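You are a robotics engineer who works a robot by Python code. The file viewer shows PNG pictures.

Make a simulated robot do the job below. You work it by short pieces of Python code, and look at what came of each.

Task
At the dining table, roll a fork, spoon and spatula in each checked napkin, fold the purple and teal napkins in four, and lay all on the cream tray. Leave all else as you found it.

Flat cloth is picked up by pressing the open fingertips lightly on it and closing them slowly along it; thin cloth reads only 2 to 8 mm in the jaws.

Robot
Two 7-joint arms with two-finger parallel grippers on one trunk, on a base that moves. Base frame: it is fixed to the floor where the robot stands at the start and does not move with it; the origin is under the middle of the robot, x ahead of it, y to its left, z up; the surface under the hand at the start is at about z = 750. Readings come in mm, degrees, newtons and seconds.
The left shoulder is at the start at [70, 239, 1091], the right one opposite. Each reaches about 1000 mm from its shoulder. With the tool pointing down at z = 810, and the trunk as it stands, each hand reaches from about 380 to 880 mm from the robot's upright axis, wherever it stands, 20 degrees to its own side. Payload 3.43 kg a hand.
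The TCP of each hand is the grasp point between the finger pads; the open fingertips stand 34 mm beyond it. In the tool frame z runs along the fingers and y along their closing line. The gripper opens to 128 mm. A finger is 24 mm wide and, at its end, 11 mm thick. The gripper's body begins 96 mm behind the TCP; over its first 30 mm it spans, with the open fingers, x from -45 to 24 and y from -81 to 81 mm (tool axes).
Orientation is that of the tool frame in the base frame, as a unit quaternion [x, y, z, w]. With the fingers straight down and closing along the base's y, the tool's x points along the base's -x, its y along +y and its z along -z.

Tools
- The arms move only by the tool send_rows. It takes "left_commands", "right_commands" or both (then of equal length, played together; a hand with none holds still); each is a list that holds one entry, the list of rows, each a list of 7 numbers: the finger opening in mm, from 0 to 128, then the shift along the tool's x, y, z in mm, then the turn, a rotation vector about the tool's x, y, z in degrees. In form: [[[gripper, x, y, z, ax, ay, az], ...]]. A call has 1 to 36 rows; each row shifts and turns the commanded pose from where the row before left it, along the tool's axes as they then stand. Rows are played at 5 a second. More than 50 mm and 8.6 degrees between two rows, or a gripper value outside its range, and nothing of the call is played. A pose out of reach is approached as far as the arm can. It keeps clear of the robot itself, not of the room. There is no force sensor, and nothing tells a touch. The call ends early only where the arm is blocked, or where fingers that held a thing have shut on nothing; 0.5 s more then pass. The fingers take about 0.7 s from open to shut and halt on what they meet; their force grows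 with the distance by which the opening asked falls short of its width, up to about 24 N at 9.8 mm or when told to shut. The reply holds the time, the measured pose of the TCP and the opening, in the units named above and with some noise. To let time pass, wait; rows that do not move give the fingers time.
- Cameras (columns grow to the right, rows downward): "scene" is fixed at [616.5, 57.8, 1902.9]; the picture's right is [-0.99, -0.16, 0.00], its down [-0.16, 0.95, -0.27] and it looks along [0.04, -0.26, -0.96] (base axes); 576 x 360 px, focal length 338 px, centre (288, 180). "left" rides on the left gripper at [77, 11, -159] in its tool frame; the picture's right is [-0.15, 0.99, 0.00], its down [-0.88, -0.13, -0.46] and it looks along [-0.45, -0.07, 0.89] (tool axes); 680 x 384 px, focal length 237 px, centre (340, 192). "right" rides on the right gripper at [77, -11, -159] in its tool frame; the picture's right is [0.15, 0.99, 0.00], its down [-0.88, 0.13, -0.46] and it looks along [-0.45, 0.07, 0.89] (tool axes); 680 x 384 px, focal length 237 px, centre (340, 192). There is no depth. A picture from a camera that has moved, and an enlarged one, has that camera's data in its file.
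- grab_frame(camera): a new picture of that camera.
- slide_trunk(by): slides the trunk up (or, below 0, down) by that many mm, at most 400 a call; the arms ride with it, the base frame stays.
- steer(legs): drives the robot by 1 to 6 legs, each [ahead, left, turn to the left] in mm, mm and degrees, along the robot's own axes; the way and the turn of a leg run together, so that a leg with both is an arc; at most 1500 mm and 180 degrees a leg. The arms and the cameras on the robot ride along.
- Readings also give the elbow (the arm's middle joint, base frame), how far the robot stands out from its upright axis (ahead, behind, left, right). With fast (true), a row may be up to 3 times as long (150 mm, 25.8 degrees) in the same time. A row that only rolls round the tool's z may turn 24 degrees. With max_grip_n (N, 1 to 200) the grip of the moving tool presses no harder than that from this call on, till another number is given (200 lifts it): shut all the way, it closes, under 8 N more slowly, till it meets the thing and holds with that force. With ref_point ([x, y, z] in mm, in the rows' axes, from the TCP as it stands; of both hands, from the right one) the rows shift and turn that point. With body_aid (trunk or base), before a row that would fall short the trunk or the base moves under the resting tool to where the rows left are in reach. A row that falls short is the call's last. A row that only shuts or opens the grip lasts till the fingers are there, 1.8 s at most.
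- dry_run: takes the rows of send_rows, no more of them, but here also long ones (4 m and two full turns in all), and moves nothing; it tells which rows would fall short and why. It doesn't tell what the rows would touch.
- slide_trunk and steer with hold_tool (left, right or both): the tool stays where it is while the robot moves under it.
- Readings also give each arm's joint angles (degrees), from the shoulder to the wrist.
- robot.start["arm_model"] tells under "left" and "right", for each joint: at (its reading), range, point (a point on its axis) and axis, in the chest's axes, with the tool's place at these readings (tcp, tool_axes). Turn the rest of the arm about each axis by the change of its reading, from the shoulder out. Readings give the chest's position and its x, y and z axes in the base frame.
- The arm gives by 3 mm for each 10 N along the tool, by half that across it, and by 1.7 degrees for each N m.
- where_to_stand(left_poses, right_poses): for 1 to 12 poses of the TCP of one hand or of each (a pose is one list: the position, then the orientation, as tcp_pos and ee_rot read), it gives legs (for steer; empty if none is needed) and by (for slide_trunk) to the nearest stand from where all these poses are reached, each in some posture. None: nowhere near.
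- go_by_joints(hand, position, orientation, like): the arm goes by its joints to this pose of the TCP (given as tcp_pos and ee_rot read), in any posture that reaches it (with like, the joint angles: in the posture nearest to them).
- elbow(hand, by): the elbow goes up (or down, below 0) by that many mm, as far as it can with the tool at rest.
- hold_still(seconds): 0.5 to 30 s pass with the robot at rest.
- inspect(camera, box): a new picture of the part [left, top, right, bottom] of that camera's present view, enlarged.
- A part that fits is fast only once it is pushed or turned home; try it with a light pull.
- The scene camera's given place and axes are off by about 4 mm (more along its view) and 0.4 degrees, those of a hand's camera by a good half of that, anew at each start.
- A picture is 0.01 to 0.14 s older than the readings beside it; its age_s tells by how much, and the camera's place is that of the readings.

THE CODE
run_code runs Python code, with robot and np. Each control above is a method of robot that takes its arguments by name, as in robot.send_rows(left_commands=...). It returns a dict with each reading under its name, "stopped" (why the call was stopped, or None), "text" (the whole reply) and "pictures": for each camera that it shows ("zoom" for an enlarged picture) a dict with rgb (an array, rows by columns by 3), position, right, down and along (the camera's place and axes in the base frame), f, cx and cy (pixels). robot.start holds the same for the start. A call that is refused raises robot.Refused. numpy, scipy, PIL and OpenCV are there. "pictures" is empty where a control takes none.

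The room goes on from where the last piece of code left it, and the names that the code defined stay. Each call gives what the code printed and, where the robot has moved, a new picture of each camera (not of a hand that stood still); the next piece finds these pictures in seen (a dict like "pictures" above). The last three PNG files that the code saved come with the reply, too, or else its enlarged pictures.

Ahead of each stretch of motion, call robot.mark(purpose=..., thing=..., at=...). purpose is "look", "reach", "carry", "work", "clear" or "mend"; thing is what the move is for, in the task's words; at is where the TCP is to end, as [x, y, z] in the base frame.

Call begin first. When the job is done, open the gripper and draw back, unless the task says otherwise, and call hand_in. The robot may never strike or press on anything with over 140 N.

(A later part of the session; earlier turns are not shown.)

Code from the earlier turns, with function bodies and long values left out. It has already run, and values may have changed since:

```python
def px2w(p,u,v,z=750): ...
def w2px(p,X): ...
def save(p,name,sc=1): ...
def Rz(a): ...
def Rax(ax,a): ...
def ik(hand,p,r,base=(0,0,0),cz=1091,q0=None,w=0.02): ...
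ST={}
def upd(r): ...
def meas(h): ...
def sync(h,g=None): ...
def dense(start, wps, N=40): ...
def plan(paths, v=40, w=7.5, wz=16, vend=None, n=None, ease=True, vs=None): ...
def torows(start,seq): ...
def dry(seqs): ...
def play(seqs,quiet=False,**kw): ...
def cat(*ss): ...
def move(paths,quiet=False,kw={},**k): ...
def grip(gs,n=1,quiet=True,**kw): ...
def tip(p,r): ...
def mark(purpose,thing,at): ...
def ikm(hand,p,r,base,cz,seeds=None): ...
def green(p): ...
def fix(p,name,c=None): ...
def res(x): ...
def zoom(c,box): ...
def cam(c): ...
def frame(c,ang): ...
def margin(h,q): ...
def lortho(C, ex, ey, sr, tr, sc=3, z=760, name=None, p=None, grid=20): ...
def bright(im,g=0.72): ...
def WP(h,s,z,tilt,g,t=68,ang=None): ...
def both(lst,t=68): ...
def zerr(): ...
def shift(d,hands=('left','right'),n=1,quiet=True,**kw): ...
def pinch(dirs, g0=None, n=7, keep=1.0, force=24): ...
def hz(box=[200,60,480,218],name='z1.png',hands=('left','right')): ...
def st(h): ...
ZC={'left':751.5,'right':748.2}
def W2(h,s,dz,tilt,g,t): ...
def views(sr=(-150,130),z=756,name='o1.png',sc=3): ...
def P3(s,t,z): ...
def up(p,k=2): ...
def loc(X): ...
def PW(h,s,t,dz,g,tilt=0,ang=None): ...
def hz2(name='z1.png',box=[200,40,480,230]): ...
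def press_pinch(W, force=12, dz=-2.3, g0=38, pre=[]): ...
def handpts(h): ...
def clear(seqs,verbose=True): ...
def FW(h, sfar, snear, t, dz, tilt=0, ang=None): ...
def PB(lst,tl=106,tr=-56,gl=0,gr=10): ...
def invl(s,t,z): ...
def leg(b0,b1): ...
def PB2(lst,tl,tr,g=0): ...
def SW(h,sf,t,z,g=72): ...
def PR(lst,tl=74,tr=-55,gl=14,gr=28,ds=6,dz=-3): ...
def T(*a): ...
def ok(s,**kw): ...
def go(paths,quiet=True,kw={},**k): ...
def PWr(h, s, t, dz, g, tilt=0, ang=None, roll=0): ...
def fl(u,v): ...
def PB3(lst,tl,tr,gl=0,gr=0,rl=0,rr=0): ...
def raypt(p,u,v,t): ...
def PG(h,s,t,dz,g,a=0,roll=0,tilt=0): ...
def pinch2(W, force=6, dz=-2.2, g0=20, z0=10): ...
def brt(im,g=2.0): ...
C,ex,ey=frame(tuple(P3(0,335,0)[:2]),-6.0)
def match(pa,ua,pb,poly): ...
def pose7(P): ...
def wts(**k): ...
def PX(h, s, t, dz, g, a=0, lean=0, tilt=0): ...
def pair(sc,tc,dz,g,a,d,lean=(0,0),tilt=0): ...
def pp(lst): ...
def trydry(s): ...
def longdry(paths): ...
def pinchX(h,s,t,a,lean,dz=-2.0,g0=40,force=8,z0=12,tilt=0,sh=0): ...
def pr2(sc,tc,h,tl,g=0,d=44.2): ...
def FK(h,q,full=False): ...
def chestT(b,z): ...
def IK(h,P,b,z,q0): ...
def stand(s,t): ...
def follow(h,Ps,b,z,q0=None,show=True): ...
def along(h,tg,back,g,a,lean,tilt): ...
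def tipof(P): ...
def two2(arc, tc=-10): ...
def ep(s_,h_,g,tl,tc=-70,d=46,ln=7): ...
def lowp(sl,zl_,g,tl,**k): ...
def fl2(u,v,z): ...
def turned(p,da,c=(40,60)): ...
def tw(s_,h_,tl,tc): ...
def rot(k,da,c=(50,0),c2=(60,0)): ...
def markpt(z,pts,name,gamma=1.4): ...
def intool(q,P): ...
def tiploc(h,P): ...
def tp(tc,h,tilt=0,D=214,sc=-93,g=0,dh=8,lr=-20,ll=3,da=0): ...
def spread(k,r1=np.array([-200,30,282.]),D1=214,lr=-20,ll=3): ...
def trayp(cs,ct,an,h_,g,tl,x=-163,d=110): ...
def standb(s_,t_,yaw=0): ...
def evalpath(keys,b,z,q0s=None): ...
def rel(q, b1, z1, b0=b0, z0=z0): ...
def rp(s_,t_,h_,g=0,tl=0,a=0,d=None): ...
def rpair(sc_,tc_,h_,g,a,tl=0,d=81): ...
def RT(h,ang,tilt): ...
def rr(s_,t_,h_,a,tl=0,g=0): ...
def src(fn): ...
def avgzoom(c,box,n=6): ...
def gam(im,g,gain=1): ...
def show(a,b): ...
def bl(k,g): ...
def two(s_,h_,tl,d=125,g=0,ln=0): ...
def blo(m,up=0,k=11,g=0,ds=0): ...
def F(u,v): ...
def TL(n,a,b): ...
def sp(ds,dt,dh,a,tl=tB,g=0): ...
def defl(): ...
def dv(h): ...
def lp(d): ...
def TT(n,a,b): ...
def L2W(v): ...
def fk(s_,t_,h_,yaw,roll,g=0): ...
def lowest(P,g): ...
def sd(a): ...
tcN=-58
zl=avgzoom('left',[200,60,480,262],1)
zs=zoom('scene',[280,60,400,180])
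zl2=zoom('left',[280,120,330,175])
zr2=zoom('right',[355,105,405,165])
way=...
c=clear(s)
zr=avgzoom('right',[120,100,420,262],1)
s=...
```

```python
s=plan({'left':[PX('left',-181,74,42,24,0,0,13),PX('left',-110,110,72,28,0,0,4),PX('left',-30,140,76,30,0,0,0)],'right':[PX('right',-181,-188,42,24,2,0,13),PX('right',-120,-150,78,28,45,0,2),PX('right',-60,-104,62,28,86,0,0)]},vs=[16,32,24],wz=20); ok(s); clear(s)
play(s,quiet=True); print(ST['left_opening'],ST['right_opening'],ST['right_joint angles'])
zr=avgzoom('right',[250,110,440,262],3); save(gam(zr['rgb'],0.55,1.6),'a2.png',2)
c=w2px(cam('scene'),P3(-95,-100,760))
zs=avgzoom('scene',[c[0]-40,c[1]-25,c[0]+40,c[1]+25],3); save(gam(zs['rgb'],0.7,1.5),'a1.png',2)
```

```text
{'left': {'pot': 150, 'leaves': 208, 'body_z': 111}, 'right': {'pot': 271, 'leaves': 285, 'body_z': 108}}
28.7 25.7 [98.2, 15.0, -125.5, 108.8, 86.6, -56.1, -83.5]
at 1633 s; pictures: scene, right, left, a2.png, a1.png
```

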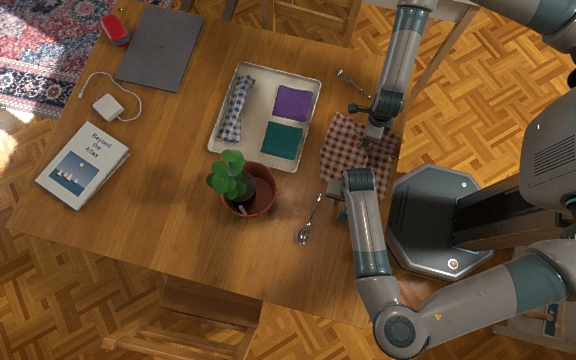

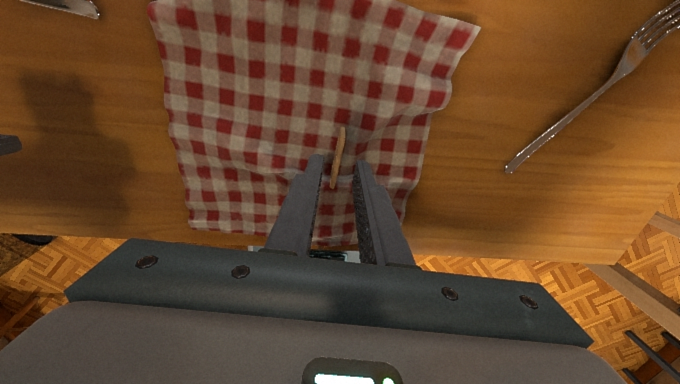

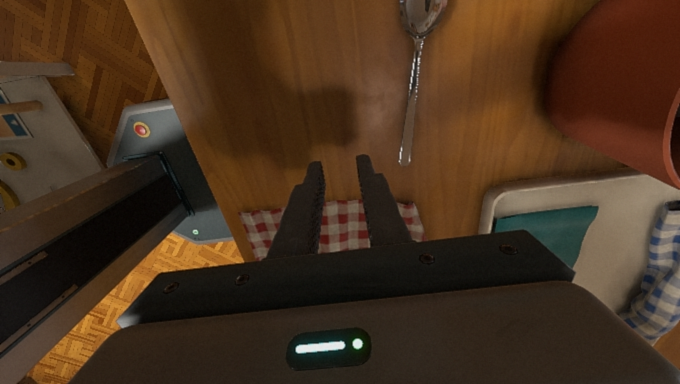

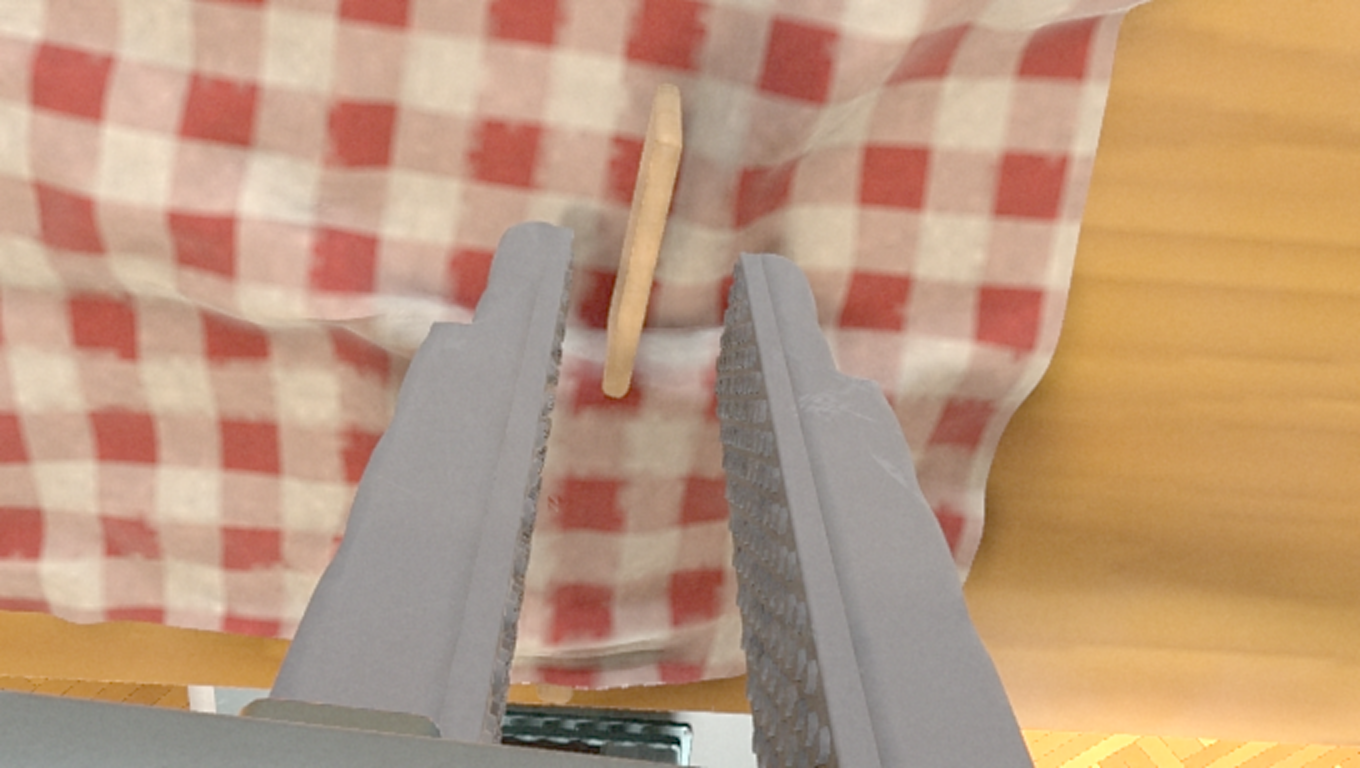

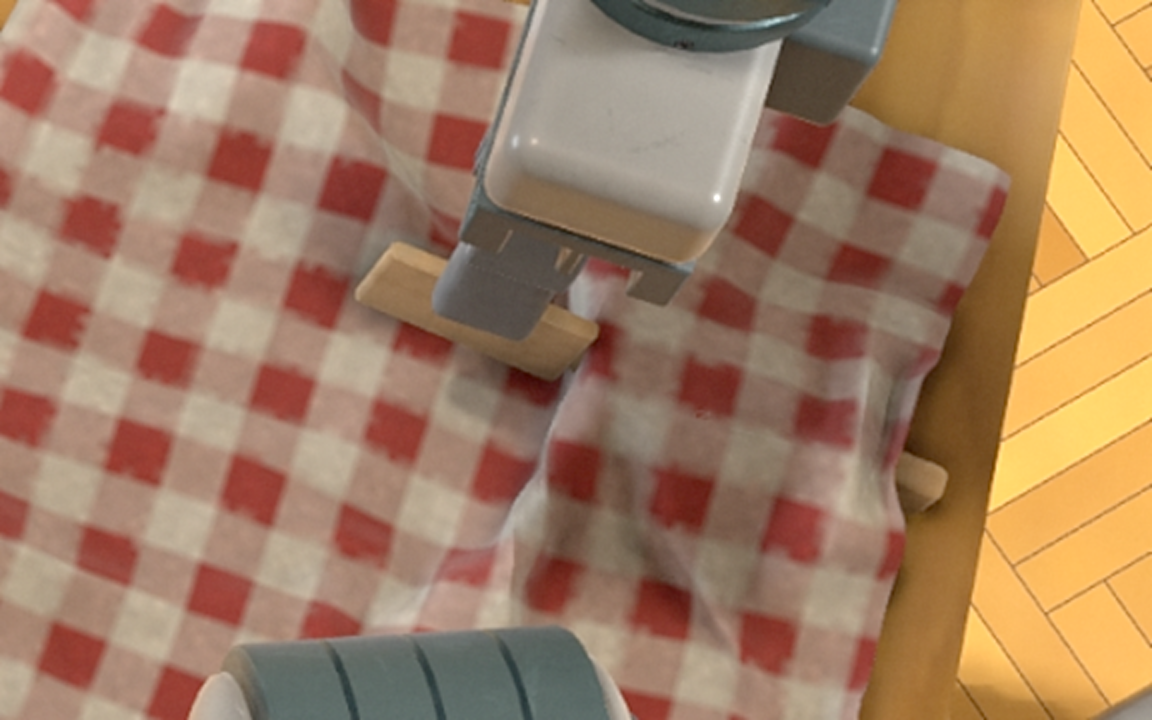

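```python
b1=TT('far top',(396,243),(669,146)); b2=TT('near top',(599,328),(617,393)); b3=TT('far low',(357,292),(662,88)); b4=TT('handle end',(945,478),(556,698))
print(np.degrees(np.arctan2((b1-b2)[1],(b1-b2)[0])),np.linalg.norm(b1-b2))
for hh in (18,):
    print(loc(px2w(zs,925/2,505/2,751)))
```

```text
far top [ -38.6 -106.3   39.5] [0.9 0.9]
near top [ -92.5 -100.8   30.9] [1.3 1.3]
far low [ -35.2 -104.8    8.5] [0.9 0.9]
handle end [-185.9  -91.2   15.2] [1.1 1.1]
-5.826342029555775 54.858180793752176
[-186.4  -90.     1. ]
at 1633 s; pictures: none, as the robot has not moved
```

```python
aS=84.2
G0=PX('right',-66,-103.4,14,0,aS)
s=plan({'right':[PX('right',-65,-103.5,40,20,aS),PX('right',-66,-103.4,14,18,aS)]},vs=[16,9]); ok(s)
mark('mend','spatula',G0[0])
play(s,quiet=True); print(zerr())
play({'right':[G0]},quiet=True,max_grip_n=16); print(ST['right_opening']); assert 3<ST['right_opening']<7
V0=P3(-90,-100.5,ZC['right']+16)
axS=L2W([np.cos(np.radians(aS-90)),np.sin(np.radians(aS-90)),0]); side=np.cross([0,0,1],axS)
def spv(hV,pitch,yaw,roll=0,g=0,ds=0,dt=0):
    # pitch>0 lifts the handle; roll about the spatula's own axis; yaw about the upright through V
    ax0=Rax(side,-9).apply(axS)
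    Rr=Rz(yaw)*Rax(side,pitch)*Rax(ax0,roll)
    V=V0+L2W([ds,dt,hV-16])
    return (V+Rr.apply(G0[0]-V0),Rr*G0[1],g)
HE=G0[1].inv().apply(P3(-186,-90.5,ZC['right']+6)-G0[0]); BC=G0[1].inv().apply(P3(-35,-105,ZC['right']+8)-G0[0]); BC2=G0[1].inv().apply(P3(-87,-101,ZC['right']+1)-G0[0])
for q in (spv(24,10,-3),spv(38,31,-10)): print([loc(q[0]+q[1].apply(p)) for p in (HE,BC,BC2)],round(lowest(q,5),1))
s=plan({'right':[spv(24,10,-3),spv(38,31,-10)]},v=8,w=4); ok(s); clear(s)
play(s,quiet=True); print(ST['right_opening']); defl()
zr=avgzoom('right',[250,110,440,262],2); save(gam(zr['rgb'],0.55,1.6),'a2.png',2)
zs=avgzoom('scene',[c[0]-40,c[1]-25,c[0]+40,c[1]+25],2); save(gam(zs['rgb'],0.7,1.5),'a1.png',2)
```

```text
{'left': (np.float64(827.1), np.float64(-0.4)), 'right': (np.float64(762.3), np.float64(0.1))}
4.3
[array([-185.6,  -85.4,   29.1]), array([ -37.5, -107.5,    4.7]), array([ -89.6, -100.8,    6.9])] 15.7
[array([-174.5,  -76.3,   77.3]), array([ -48.2, -111.2,    0.9]), array([-95. , -99.3,  21.8])] 17.7
{'right': {'pot': 223, 'leaves': 254, 'body_z': 119}}
4.3
left defl s,t,z [-0.8 -0.5 -0.3] rot [-0.09 -0.24 -0.  ]
right defl s,t,z [-0.4 -1.2  0.8] rot [-0.32 -0.23  0.1 ]
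at 1639 s; pictures: scene, right, a2.png, a1.png
```

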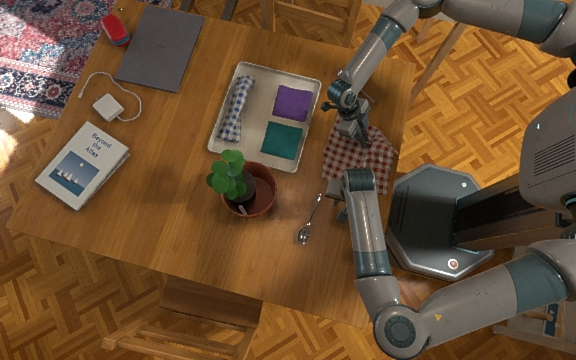

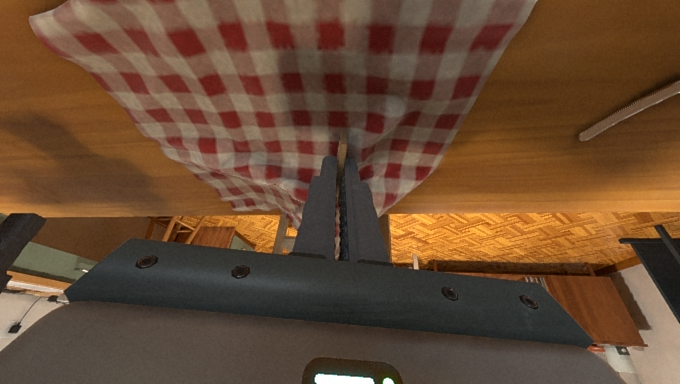

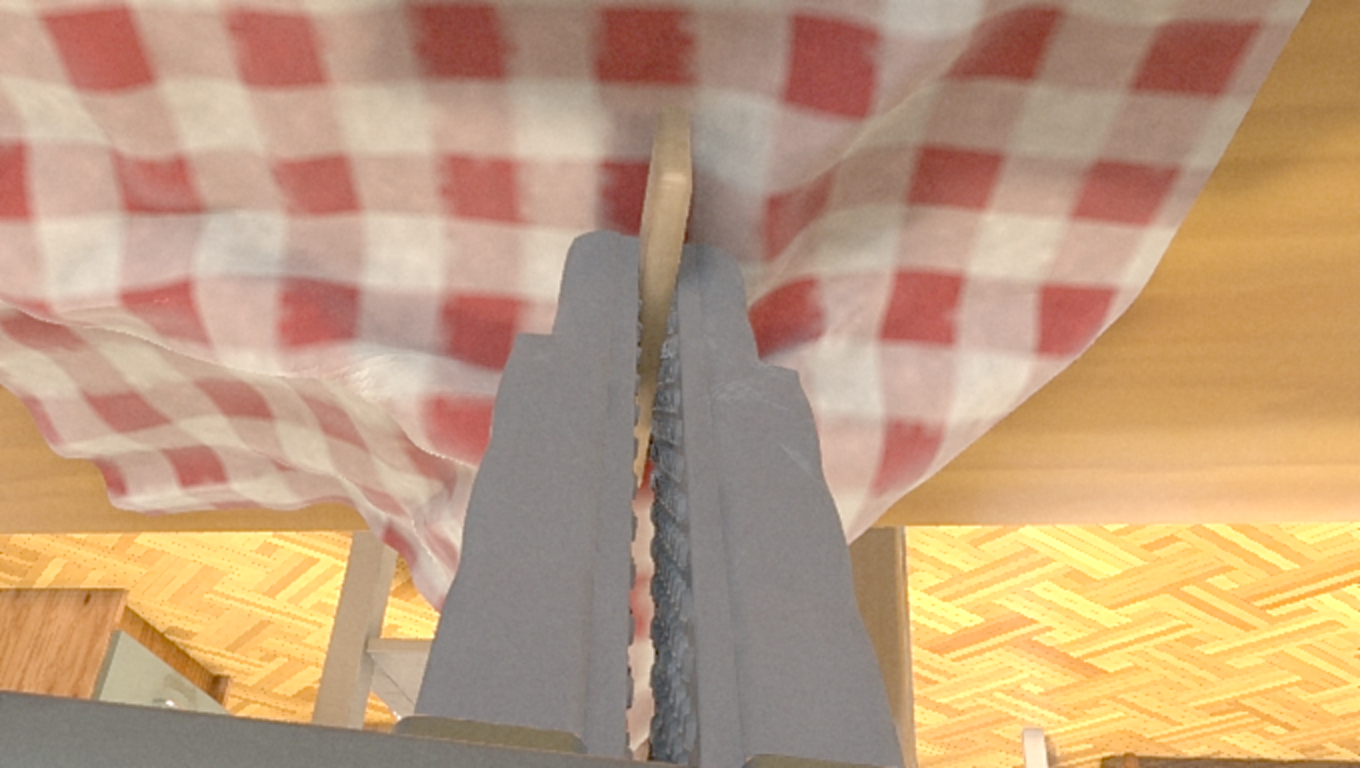

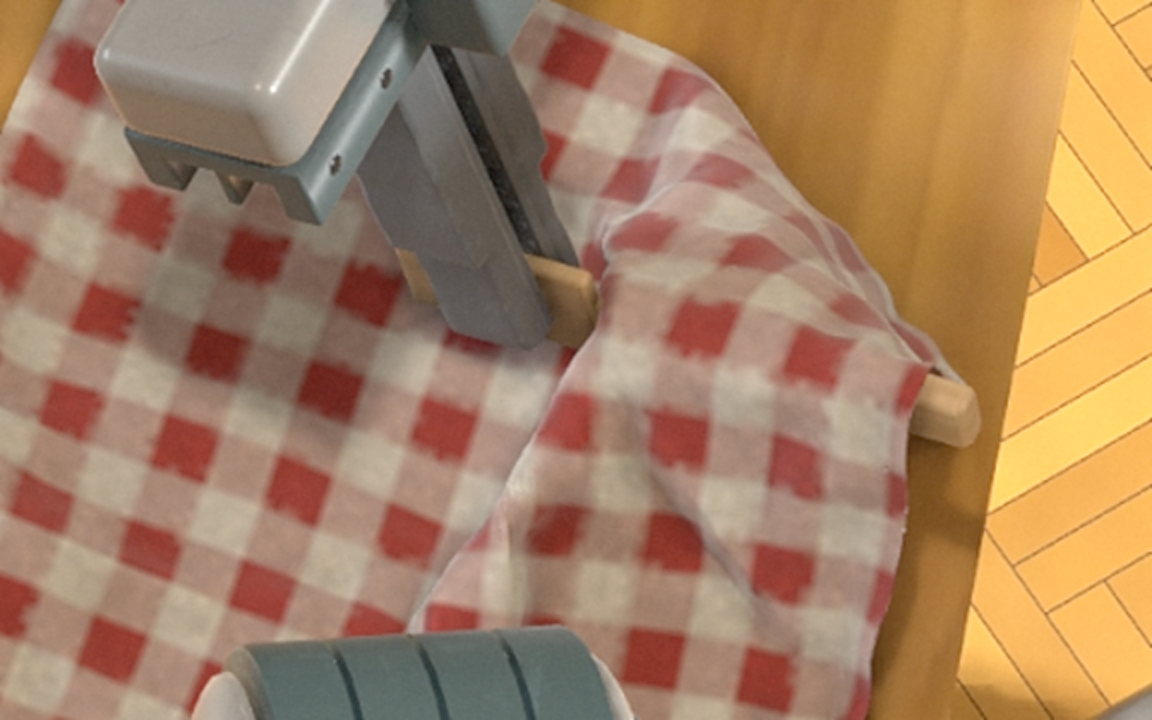

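```python
Rp=[spv(26,14,-22),spv(20,7,-50),spv(20,7,-84.2)]
Lp=[PX('left',-55,120,66,36,0),PX('left',-82,85,54,38,0),PX('left',-92,62,46,40,0)]
s=plan({'right':Rp,'left':Lp},v=14,w=4,wz=8); ok(s); clear(s); print(len(s['left']))
mark('mend','spatula',s['right'][-1][0])
play(s,quiet=True); print(ST['right_opening']); defl()
lortho(C,ex,ey,(-210,130),(-260,130),sc=2.8,z=753,name='a1.png')
zl=avgzoom('left',[200,110,480,262],2); save(gam(zl['rgb'],0.55,1.6),'a3.png',2)
zr=avgzoom('right',[200,60,480,262],2); save(gam(zr['rgb'],0.55,1.6),'a2.png',2)
```

```text
{'right': {'pot': 227, 'leaves': 258, 'body_z': 122}, 'left': {'pot': 152, 'leaves': 211, 'body_z': 178}}
22
4.3
left defl s,t,z [-0.8 -1.  -0.2] rot [ 0.25  0.07 -0.08]
right defl s,t,z [-0.3 -1.9  0.1] rot [-0.34  0.05  0.15]
at 1644 s; pictures: scene, right, left, a1.png, a3.png, a2.png
```

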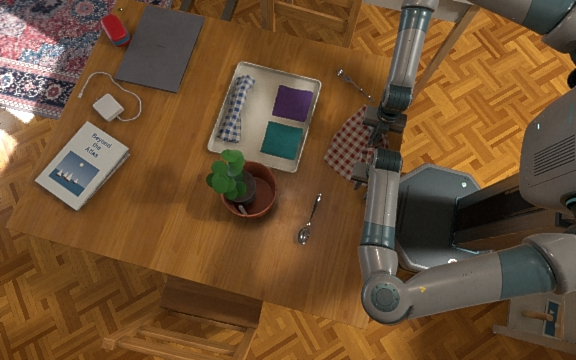

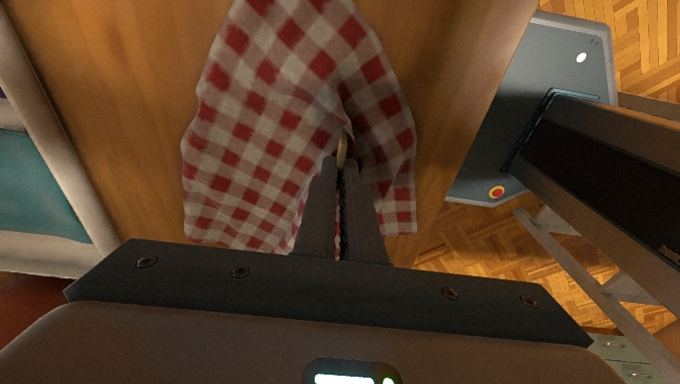

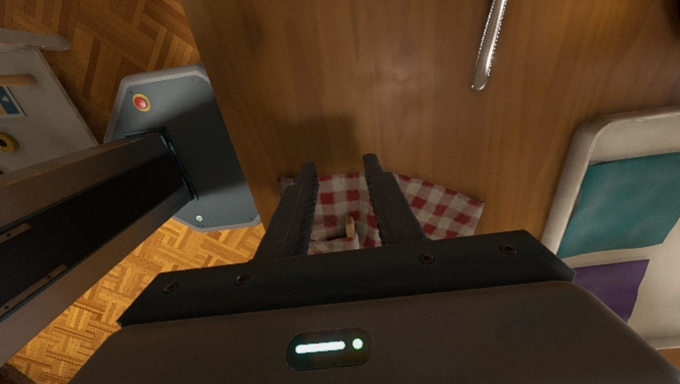

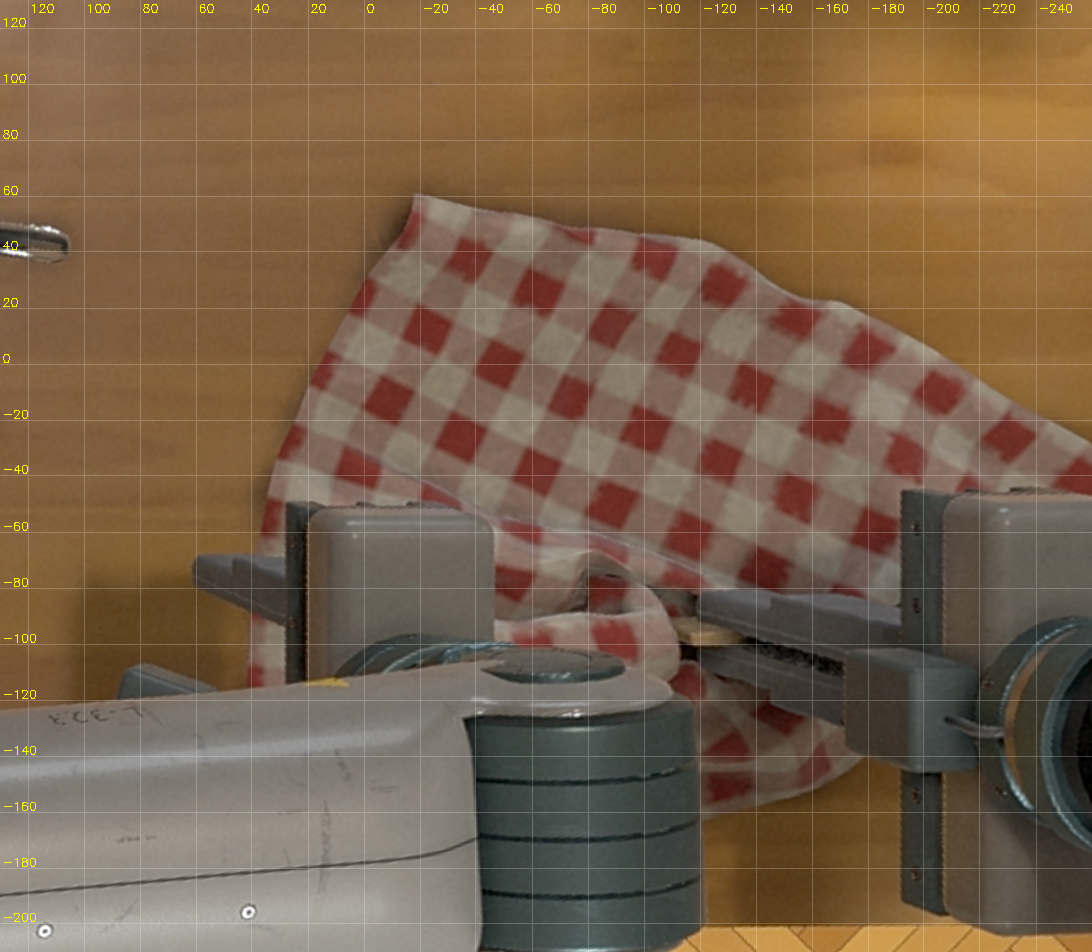

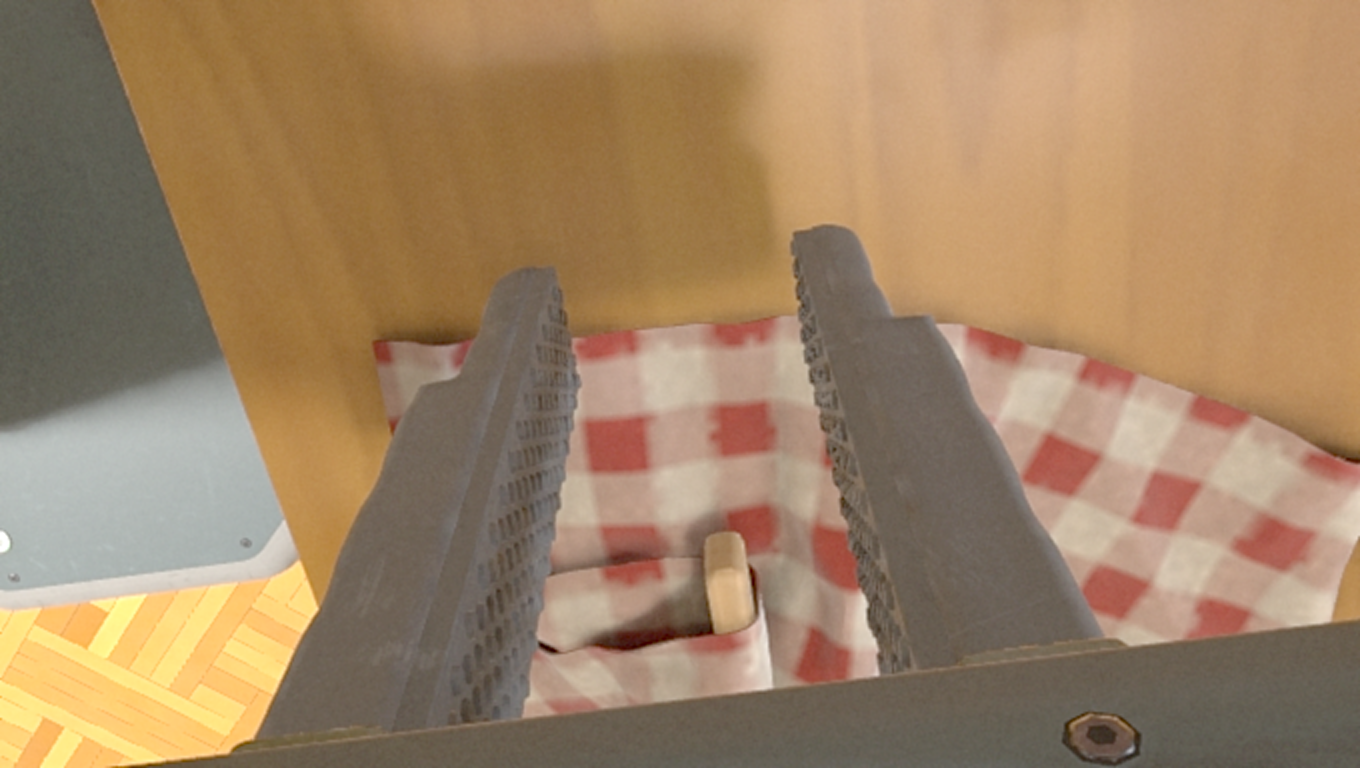

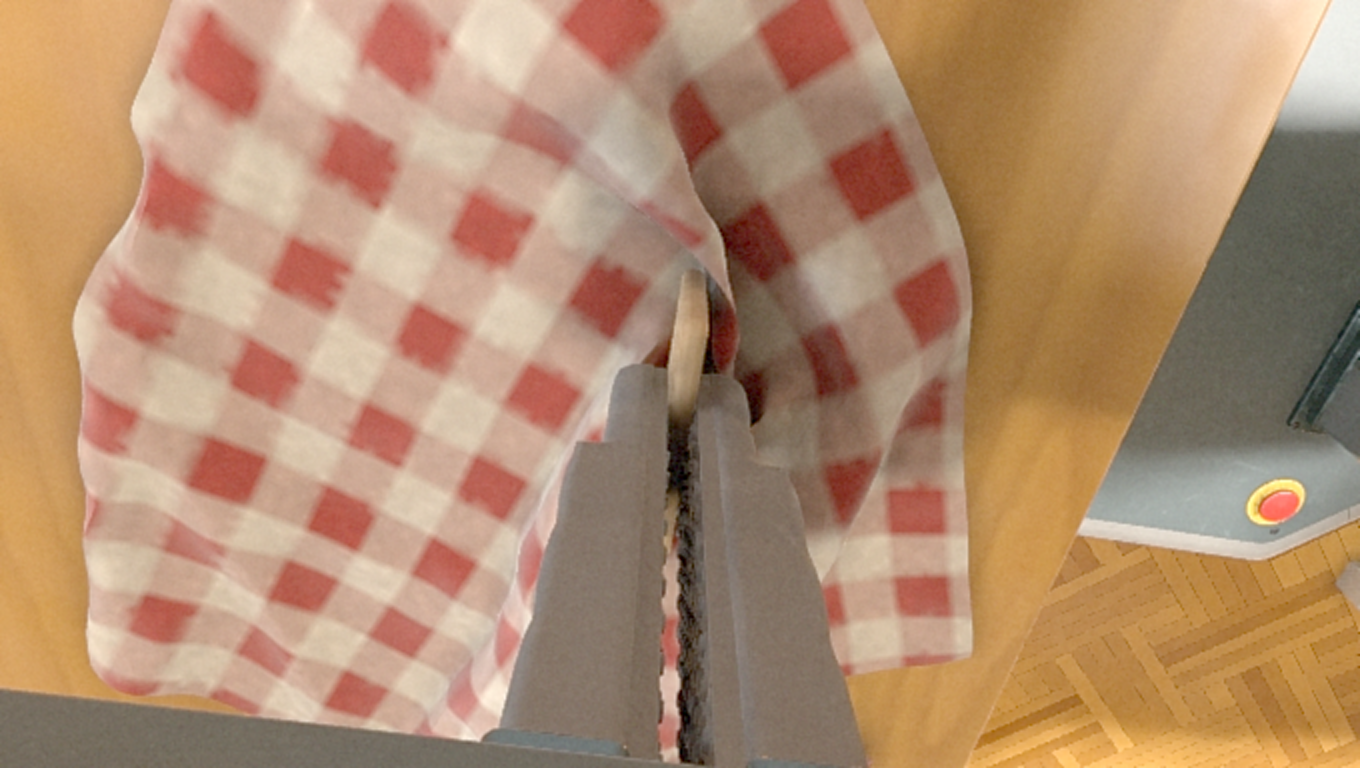

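```python
cl=np.array([-90,23.])
s1=plan({'left':[PX('left',-91,32,26,40,0),PX('left',*cl,8,40,0),PX('left',*cl,-2.3,40,0)]},vs=[22,12,5])
s2={'left':[PX('left',*cl,-2.3,g,0) for g in (40,35,30,25,20,15,10,5,0,0)]}
mark('mend','red checked napkin',s1['left'][-1][0])
play(ok(cat(s1,s2)),quiet=True,max_grip_n=200); print(zerr(),ST['left_opening'],ST['right_opening'])
zl=avgzoom('left',[240,110,440,262],2); save(gam(zl['rgb'],0.55,1.6),'a3.png',2)
```

```text
{'left': (np.float64(751.2), np.float64(2.0)), 'right': (np.float64(762.7), np.float64(-0.3))} 2.0 4.3
at 1653 s; pictures: scene, left, a3.png
```

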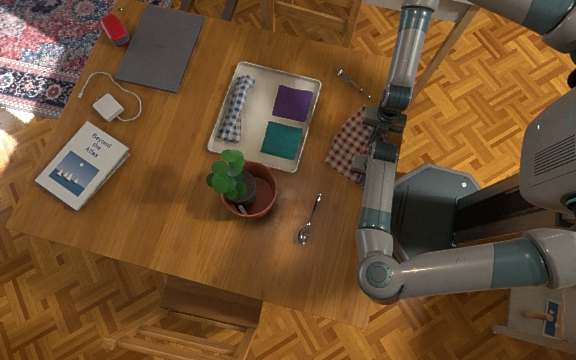

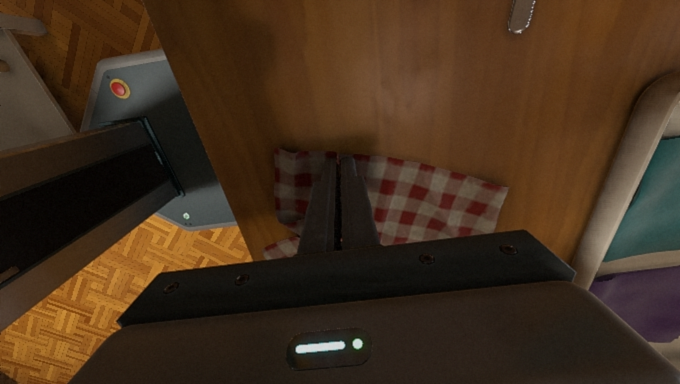

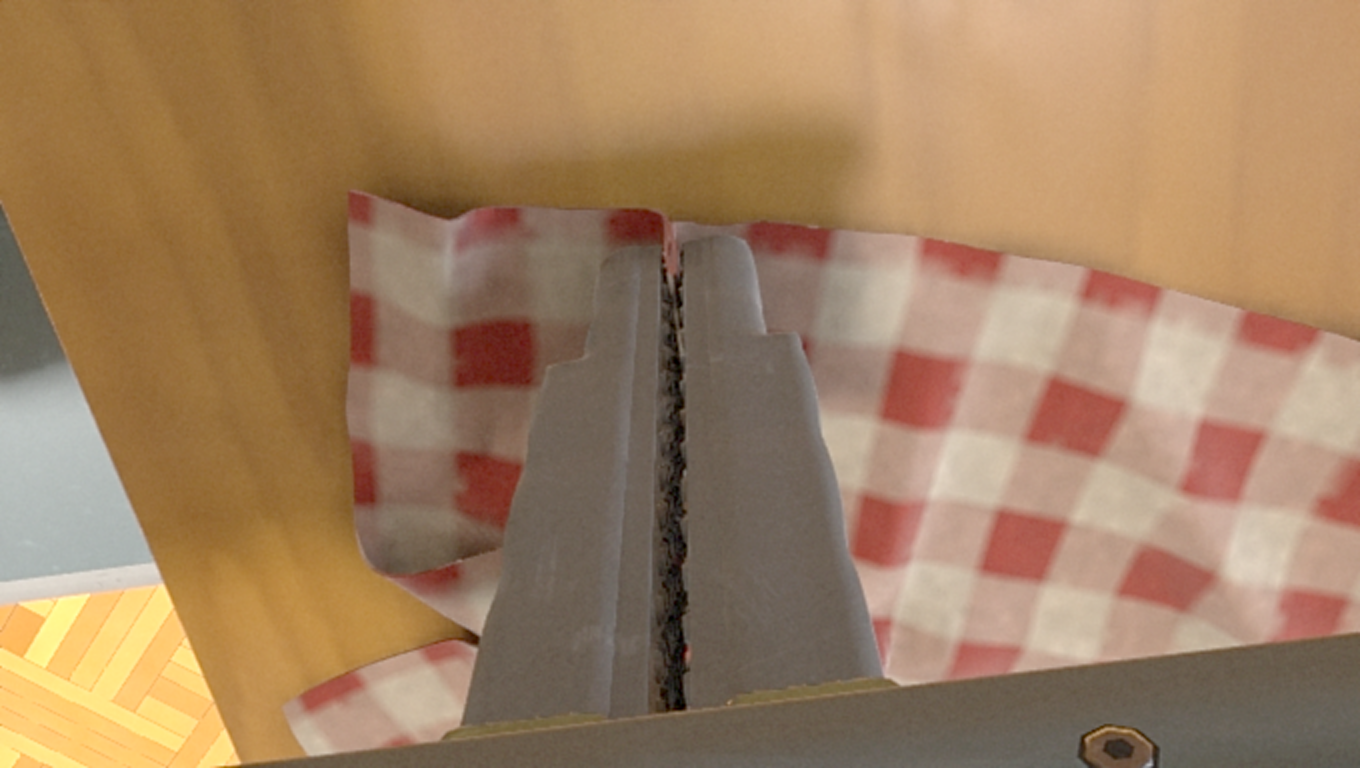

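```python
nB=np.array([0,1.,0])
s=plan({'left':[PX('left',-90,26,10,0,0),PX('left',-90,46,16,0,0)],'right':[spv(22,8,-84.2),spv(22,9,-84.2)]},vs=[8,10]); ok(s)
mark('mend','spatula',PX('left',-90,90,16,0,0)[0])
play(s,quiet=True,max_grip_n=200); defl(); print(ST['left_opening'],ST['right_opening'])
base=(dv('right')-dv('left'))@nB; prev=0; tl_=46
for tl_ in (58,66,73,79,85,91,97):
    play(ok(plan({'left':[PX('left',-90,tl_,16,0,0)]},n=1)),quiet=True)
    f=(dv('right')-dv('left'))@nB-base; print(tl_,round(f,1),ST['left_opening'],ST['right_opening'])
    if f>14.5 or (prev>3 and f<prev-1.5) or ST['left_opening']<1 or ST['right_opening']<3: break
    prev=f
defl()
zl=avgzoom('left',[240,110,440,262],1); save(gam(zl['rgb'],0.55,1.6),'a3.png',2)
zr=avgzoom('right',[240,100,440,262],1); save(gam(zr['rgb'],0.55,1.6),'a2.png',2)
c=w2px(cam('scene'),P3(-95,-90,765))
zs=avgzoom('scene',[c[0]-40,c[1]-25,c[0]+40,c[1]+25],1); save(gam(zs['rgb'],0.7,1.5),'a1.png',2)
```

```text
left defl s,t,z [-0.9 -1.7 -0.2] rot [ 0.09  0.08 -0.  ]
right defl s,t,z [-0.1 -2.   0.1] rot [-0.24 -0.18  0.13]
2.0 4.0
58 0.2 2.0 4.0
66 1.1 2.0 4.0
73 -0.0 2.0 4.0
79 1.3 2.0 4.0
85 2.4 2.0 4.0
91 5.0 2.0 4.0
97 7.2 2.0 4.0
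left defl s,t,z [-0.8 -4.7  0.1] rot [-0.64  0.2  -0.16]
right defl s,t,z [-0.2  2.3  0.3] rot [ 0.81 -0.32  0.29]
at 1661 s; pictures: scene, right, left, a3.png, a2.png, a1.png
```

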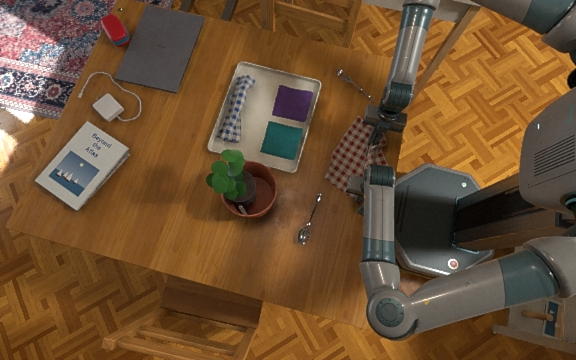

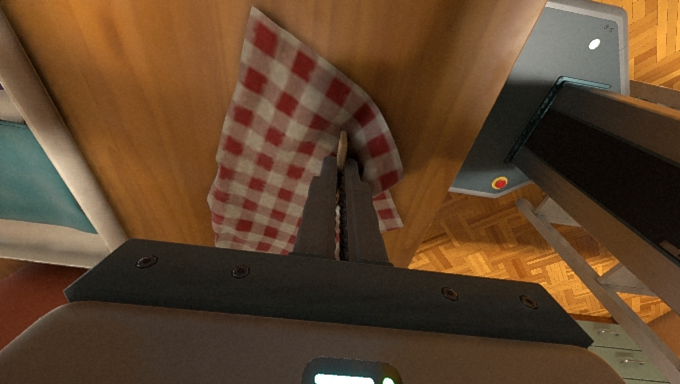

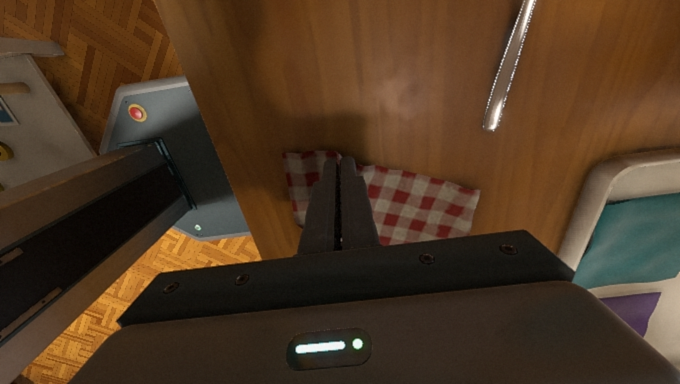

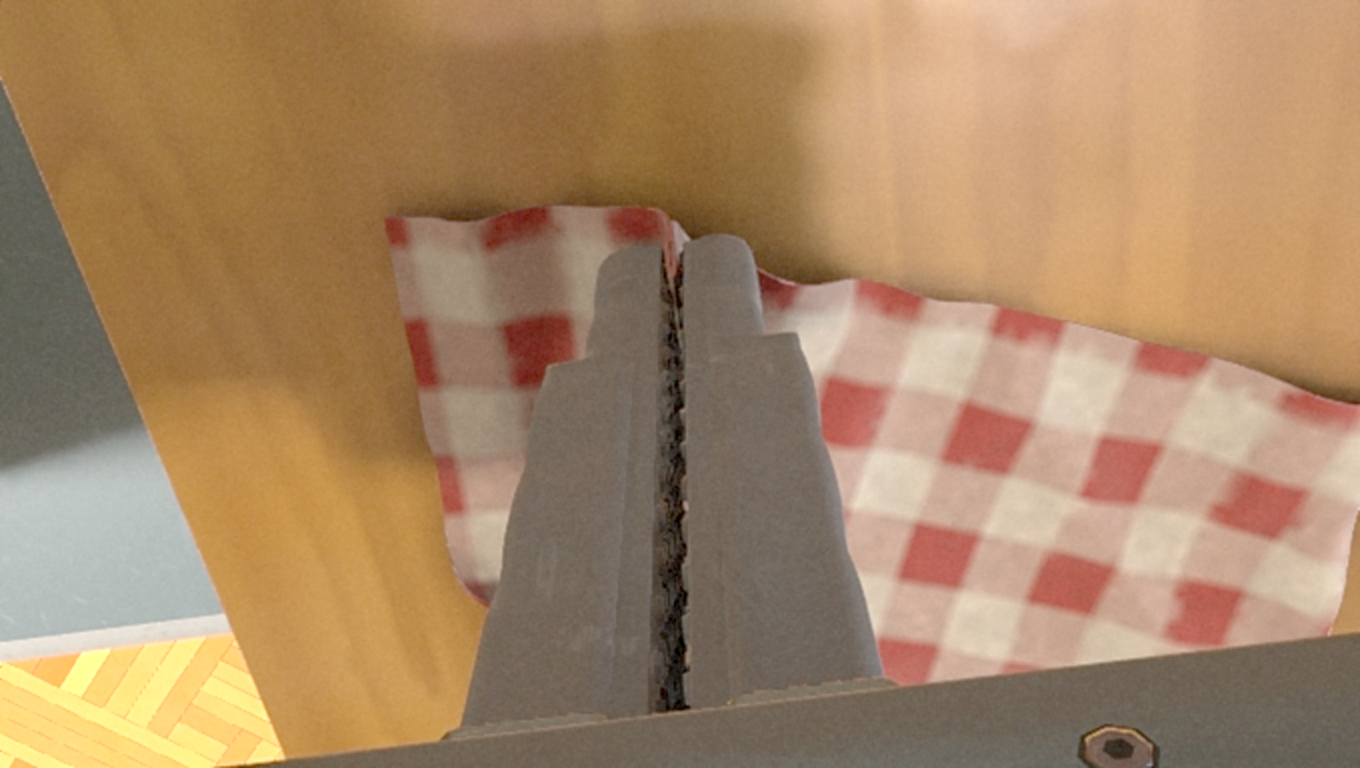

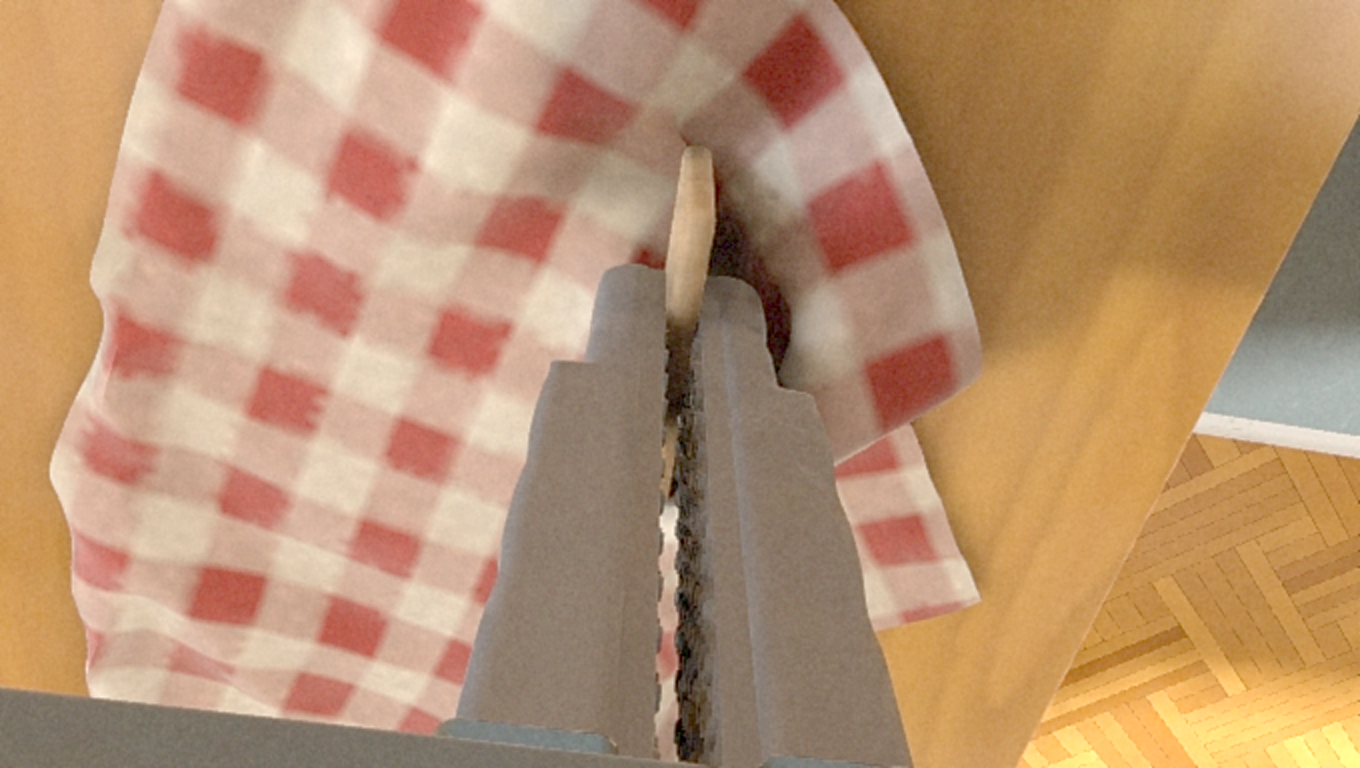

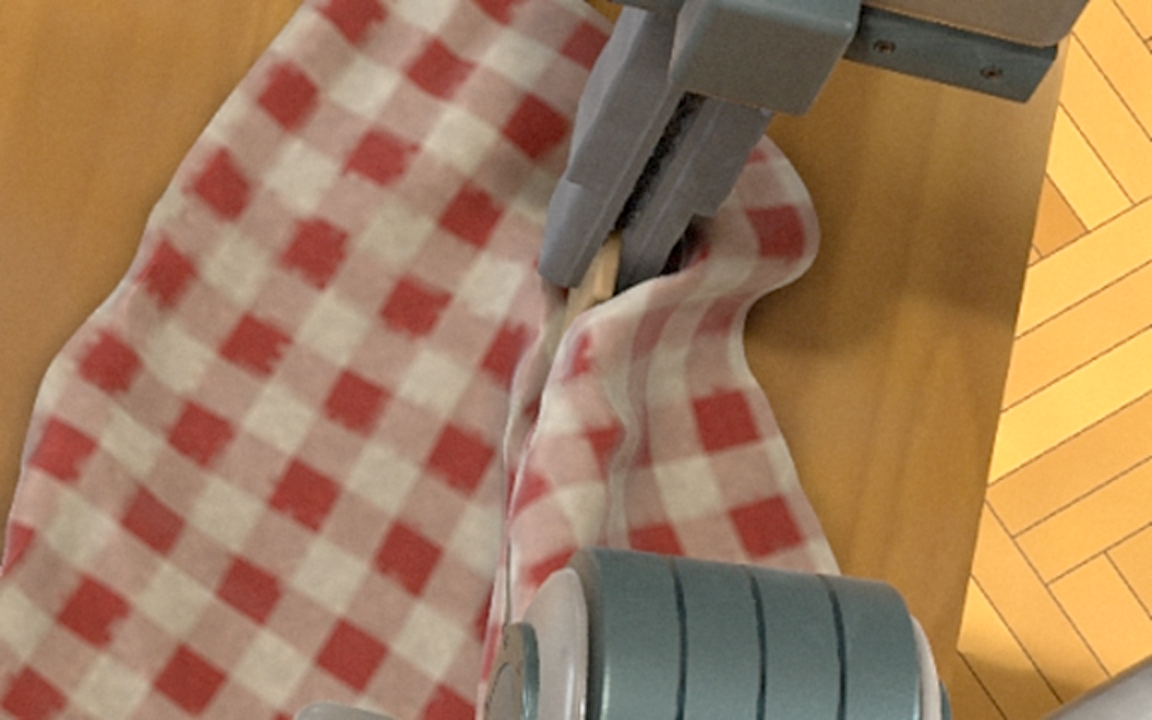

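```python
prev=7.2
mark('mend','spatula',PX('left',-90,120,16,0,0)[0])
for tl_ in (103,108,113,118,123):
    play(ok(plan({'left':[PX('left',-90,tl_,16,0,0)]},n=1)),quiet=True)
    f=(dv('right')-dv('left'))@nB-base; print(tl_,round(f,1),ST['left_opening'],ST['right_opening'])
    if f>14.5 or (prev>3 and f<prev-1.5) or ST['left_opening']<1 or ST['right_opening']<3: break
    prev=f
defl()
zl=avgzoom('left',[240,110,440,262],1); save(gam(zl['rgb'],0.55,1.6),'a3.png',2)
zr=avgzoom('right',[240,100,440,262],1); save(gam(zr['rgb'],0.55,1.6),'a2.png',2)
zs=avgzoom('scene',[c[0]-40,c[1]-25,c[0]+40,c[1]+25],1); save(gam(zs['rgb'],0.7,1.5),'a1.png',2)
```

```text
103 10.0 2.0 4.0
108 12.2 2.0 4.0
113 13.2 2.0 4.0
118 15.4 2.0 4.0
left defl s,t,z [ -1.2 -11.    1.6] rot [-1.69  0.33 -0.32]
right defl s,t,z [-0.3  4.2  0.7] rot [ 1.53 -0.45  0.36]
at 1665 s; pictures: scene, left, a3.png, a2.png, a1.png
```

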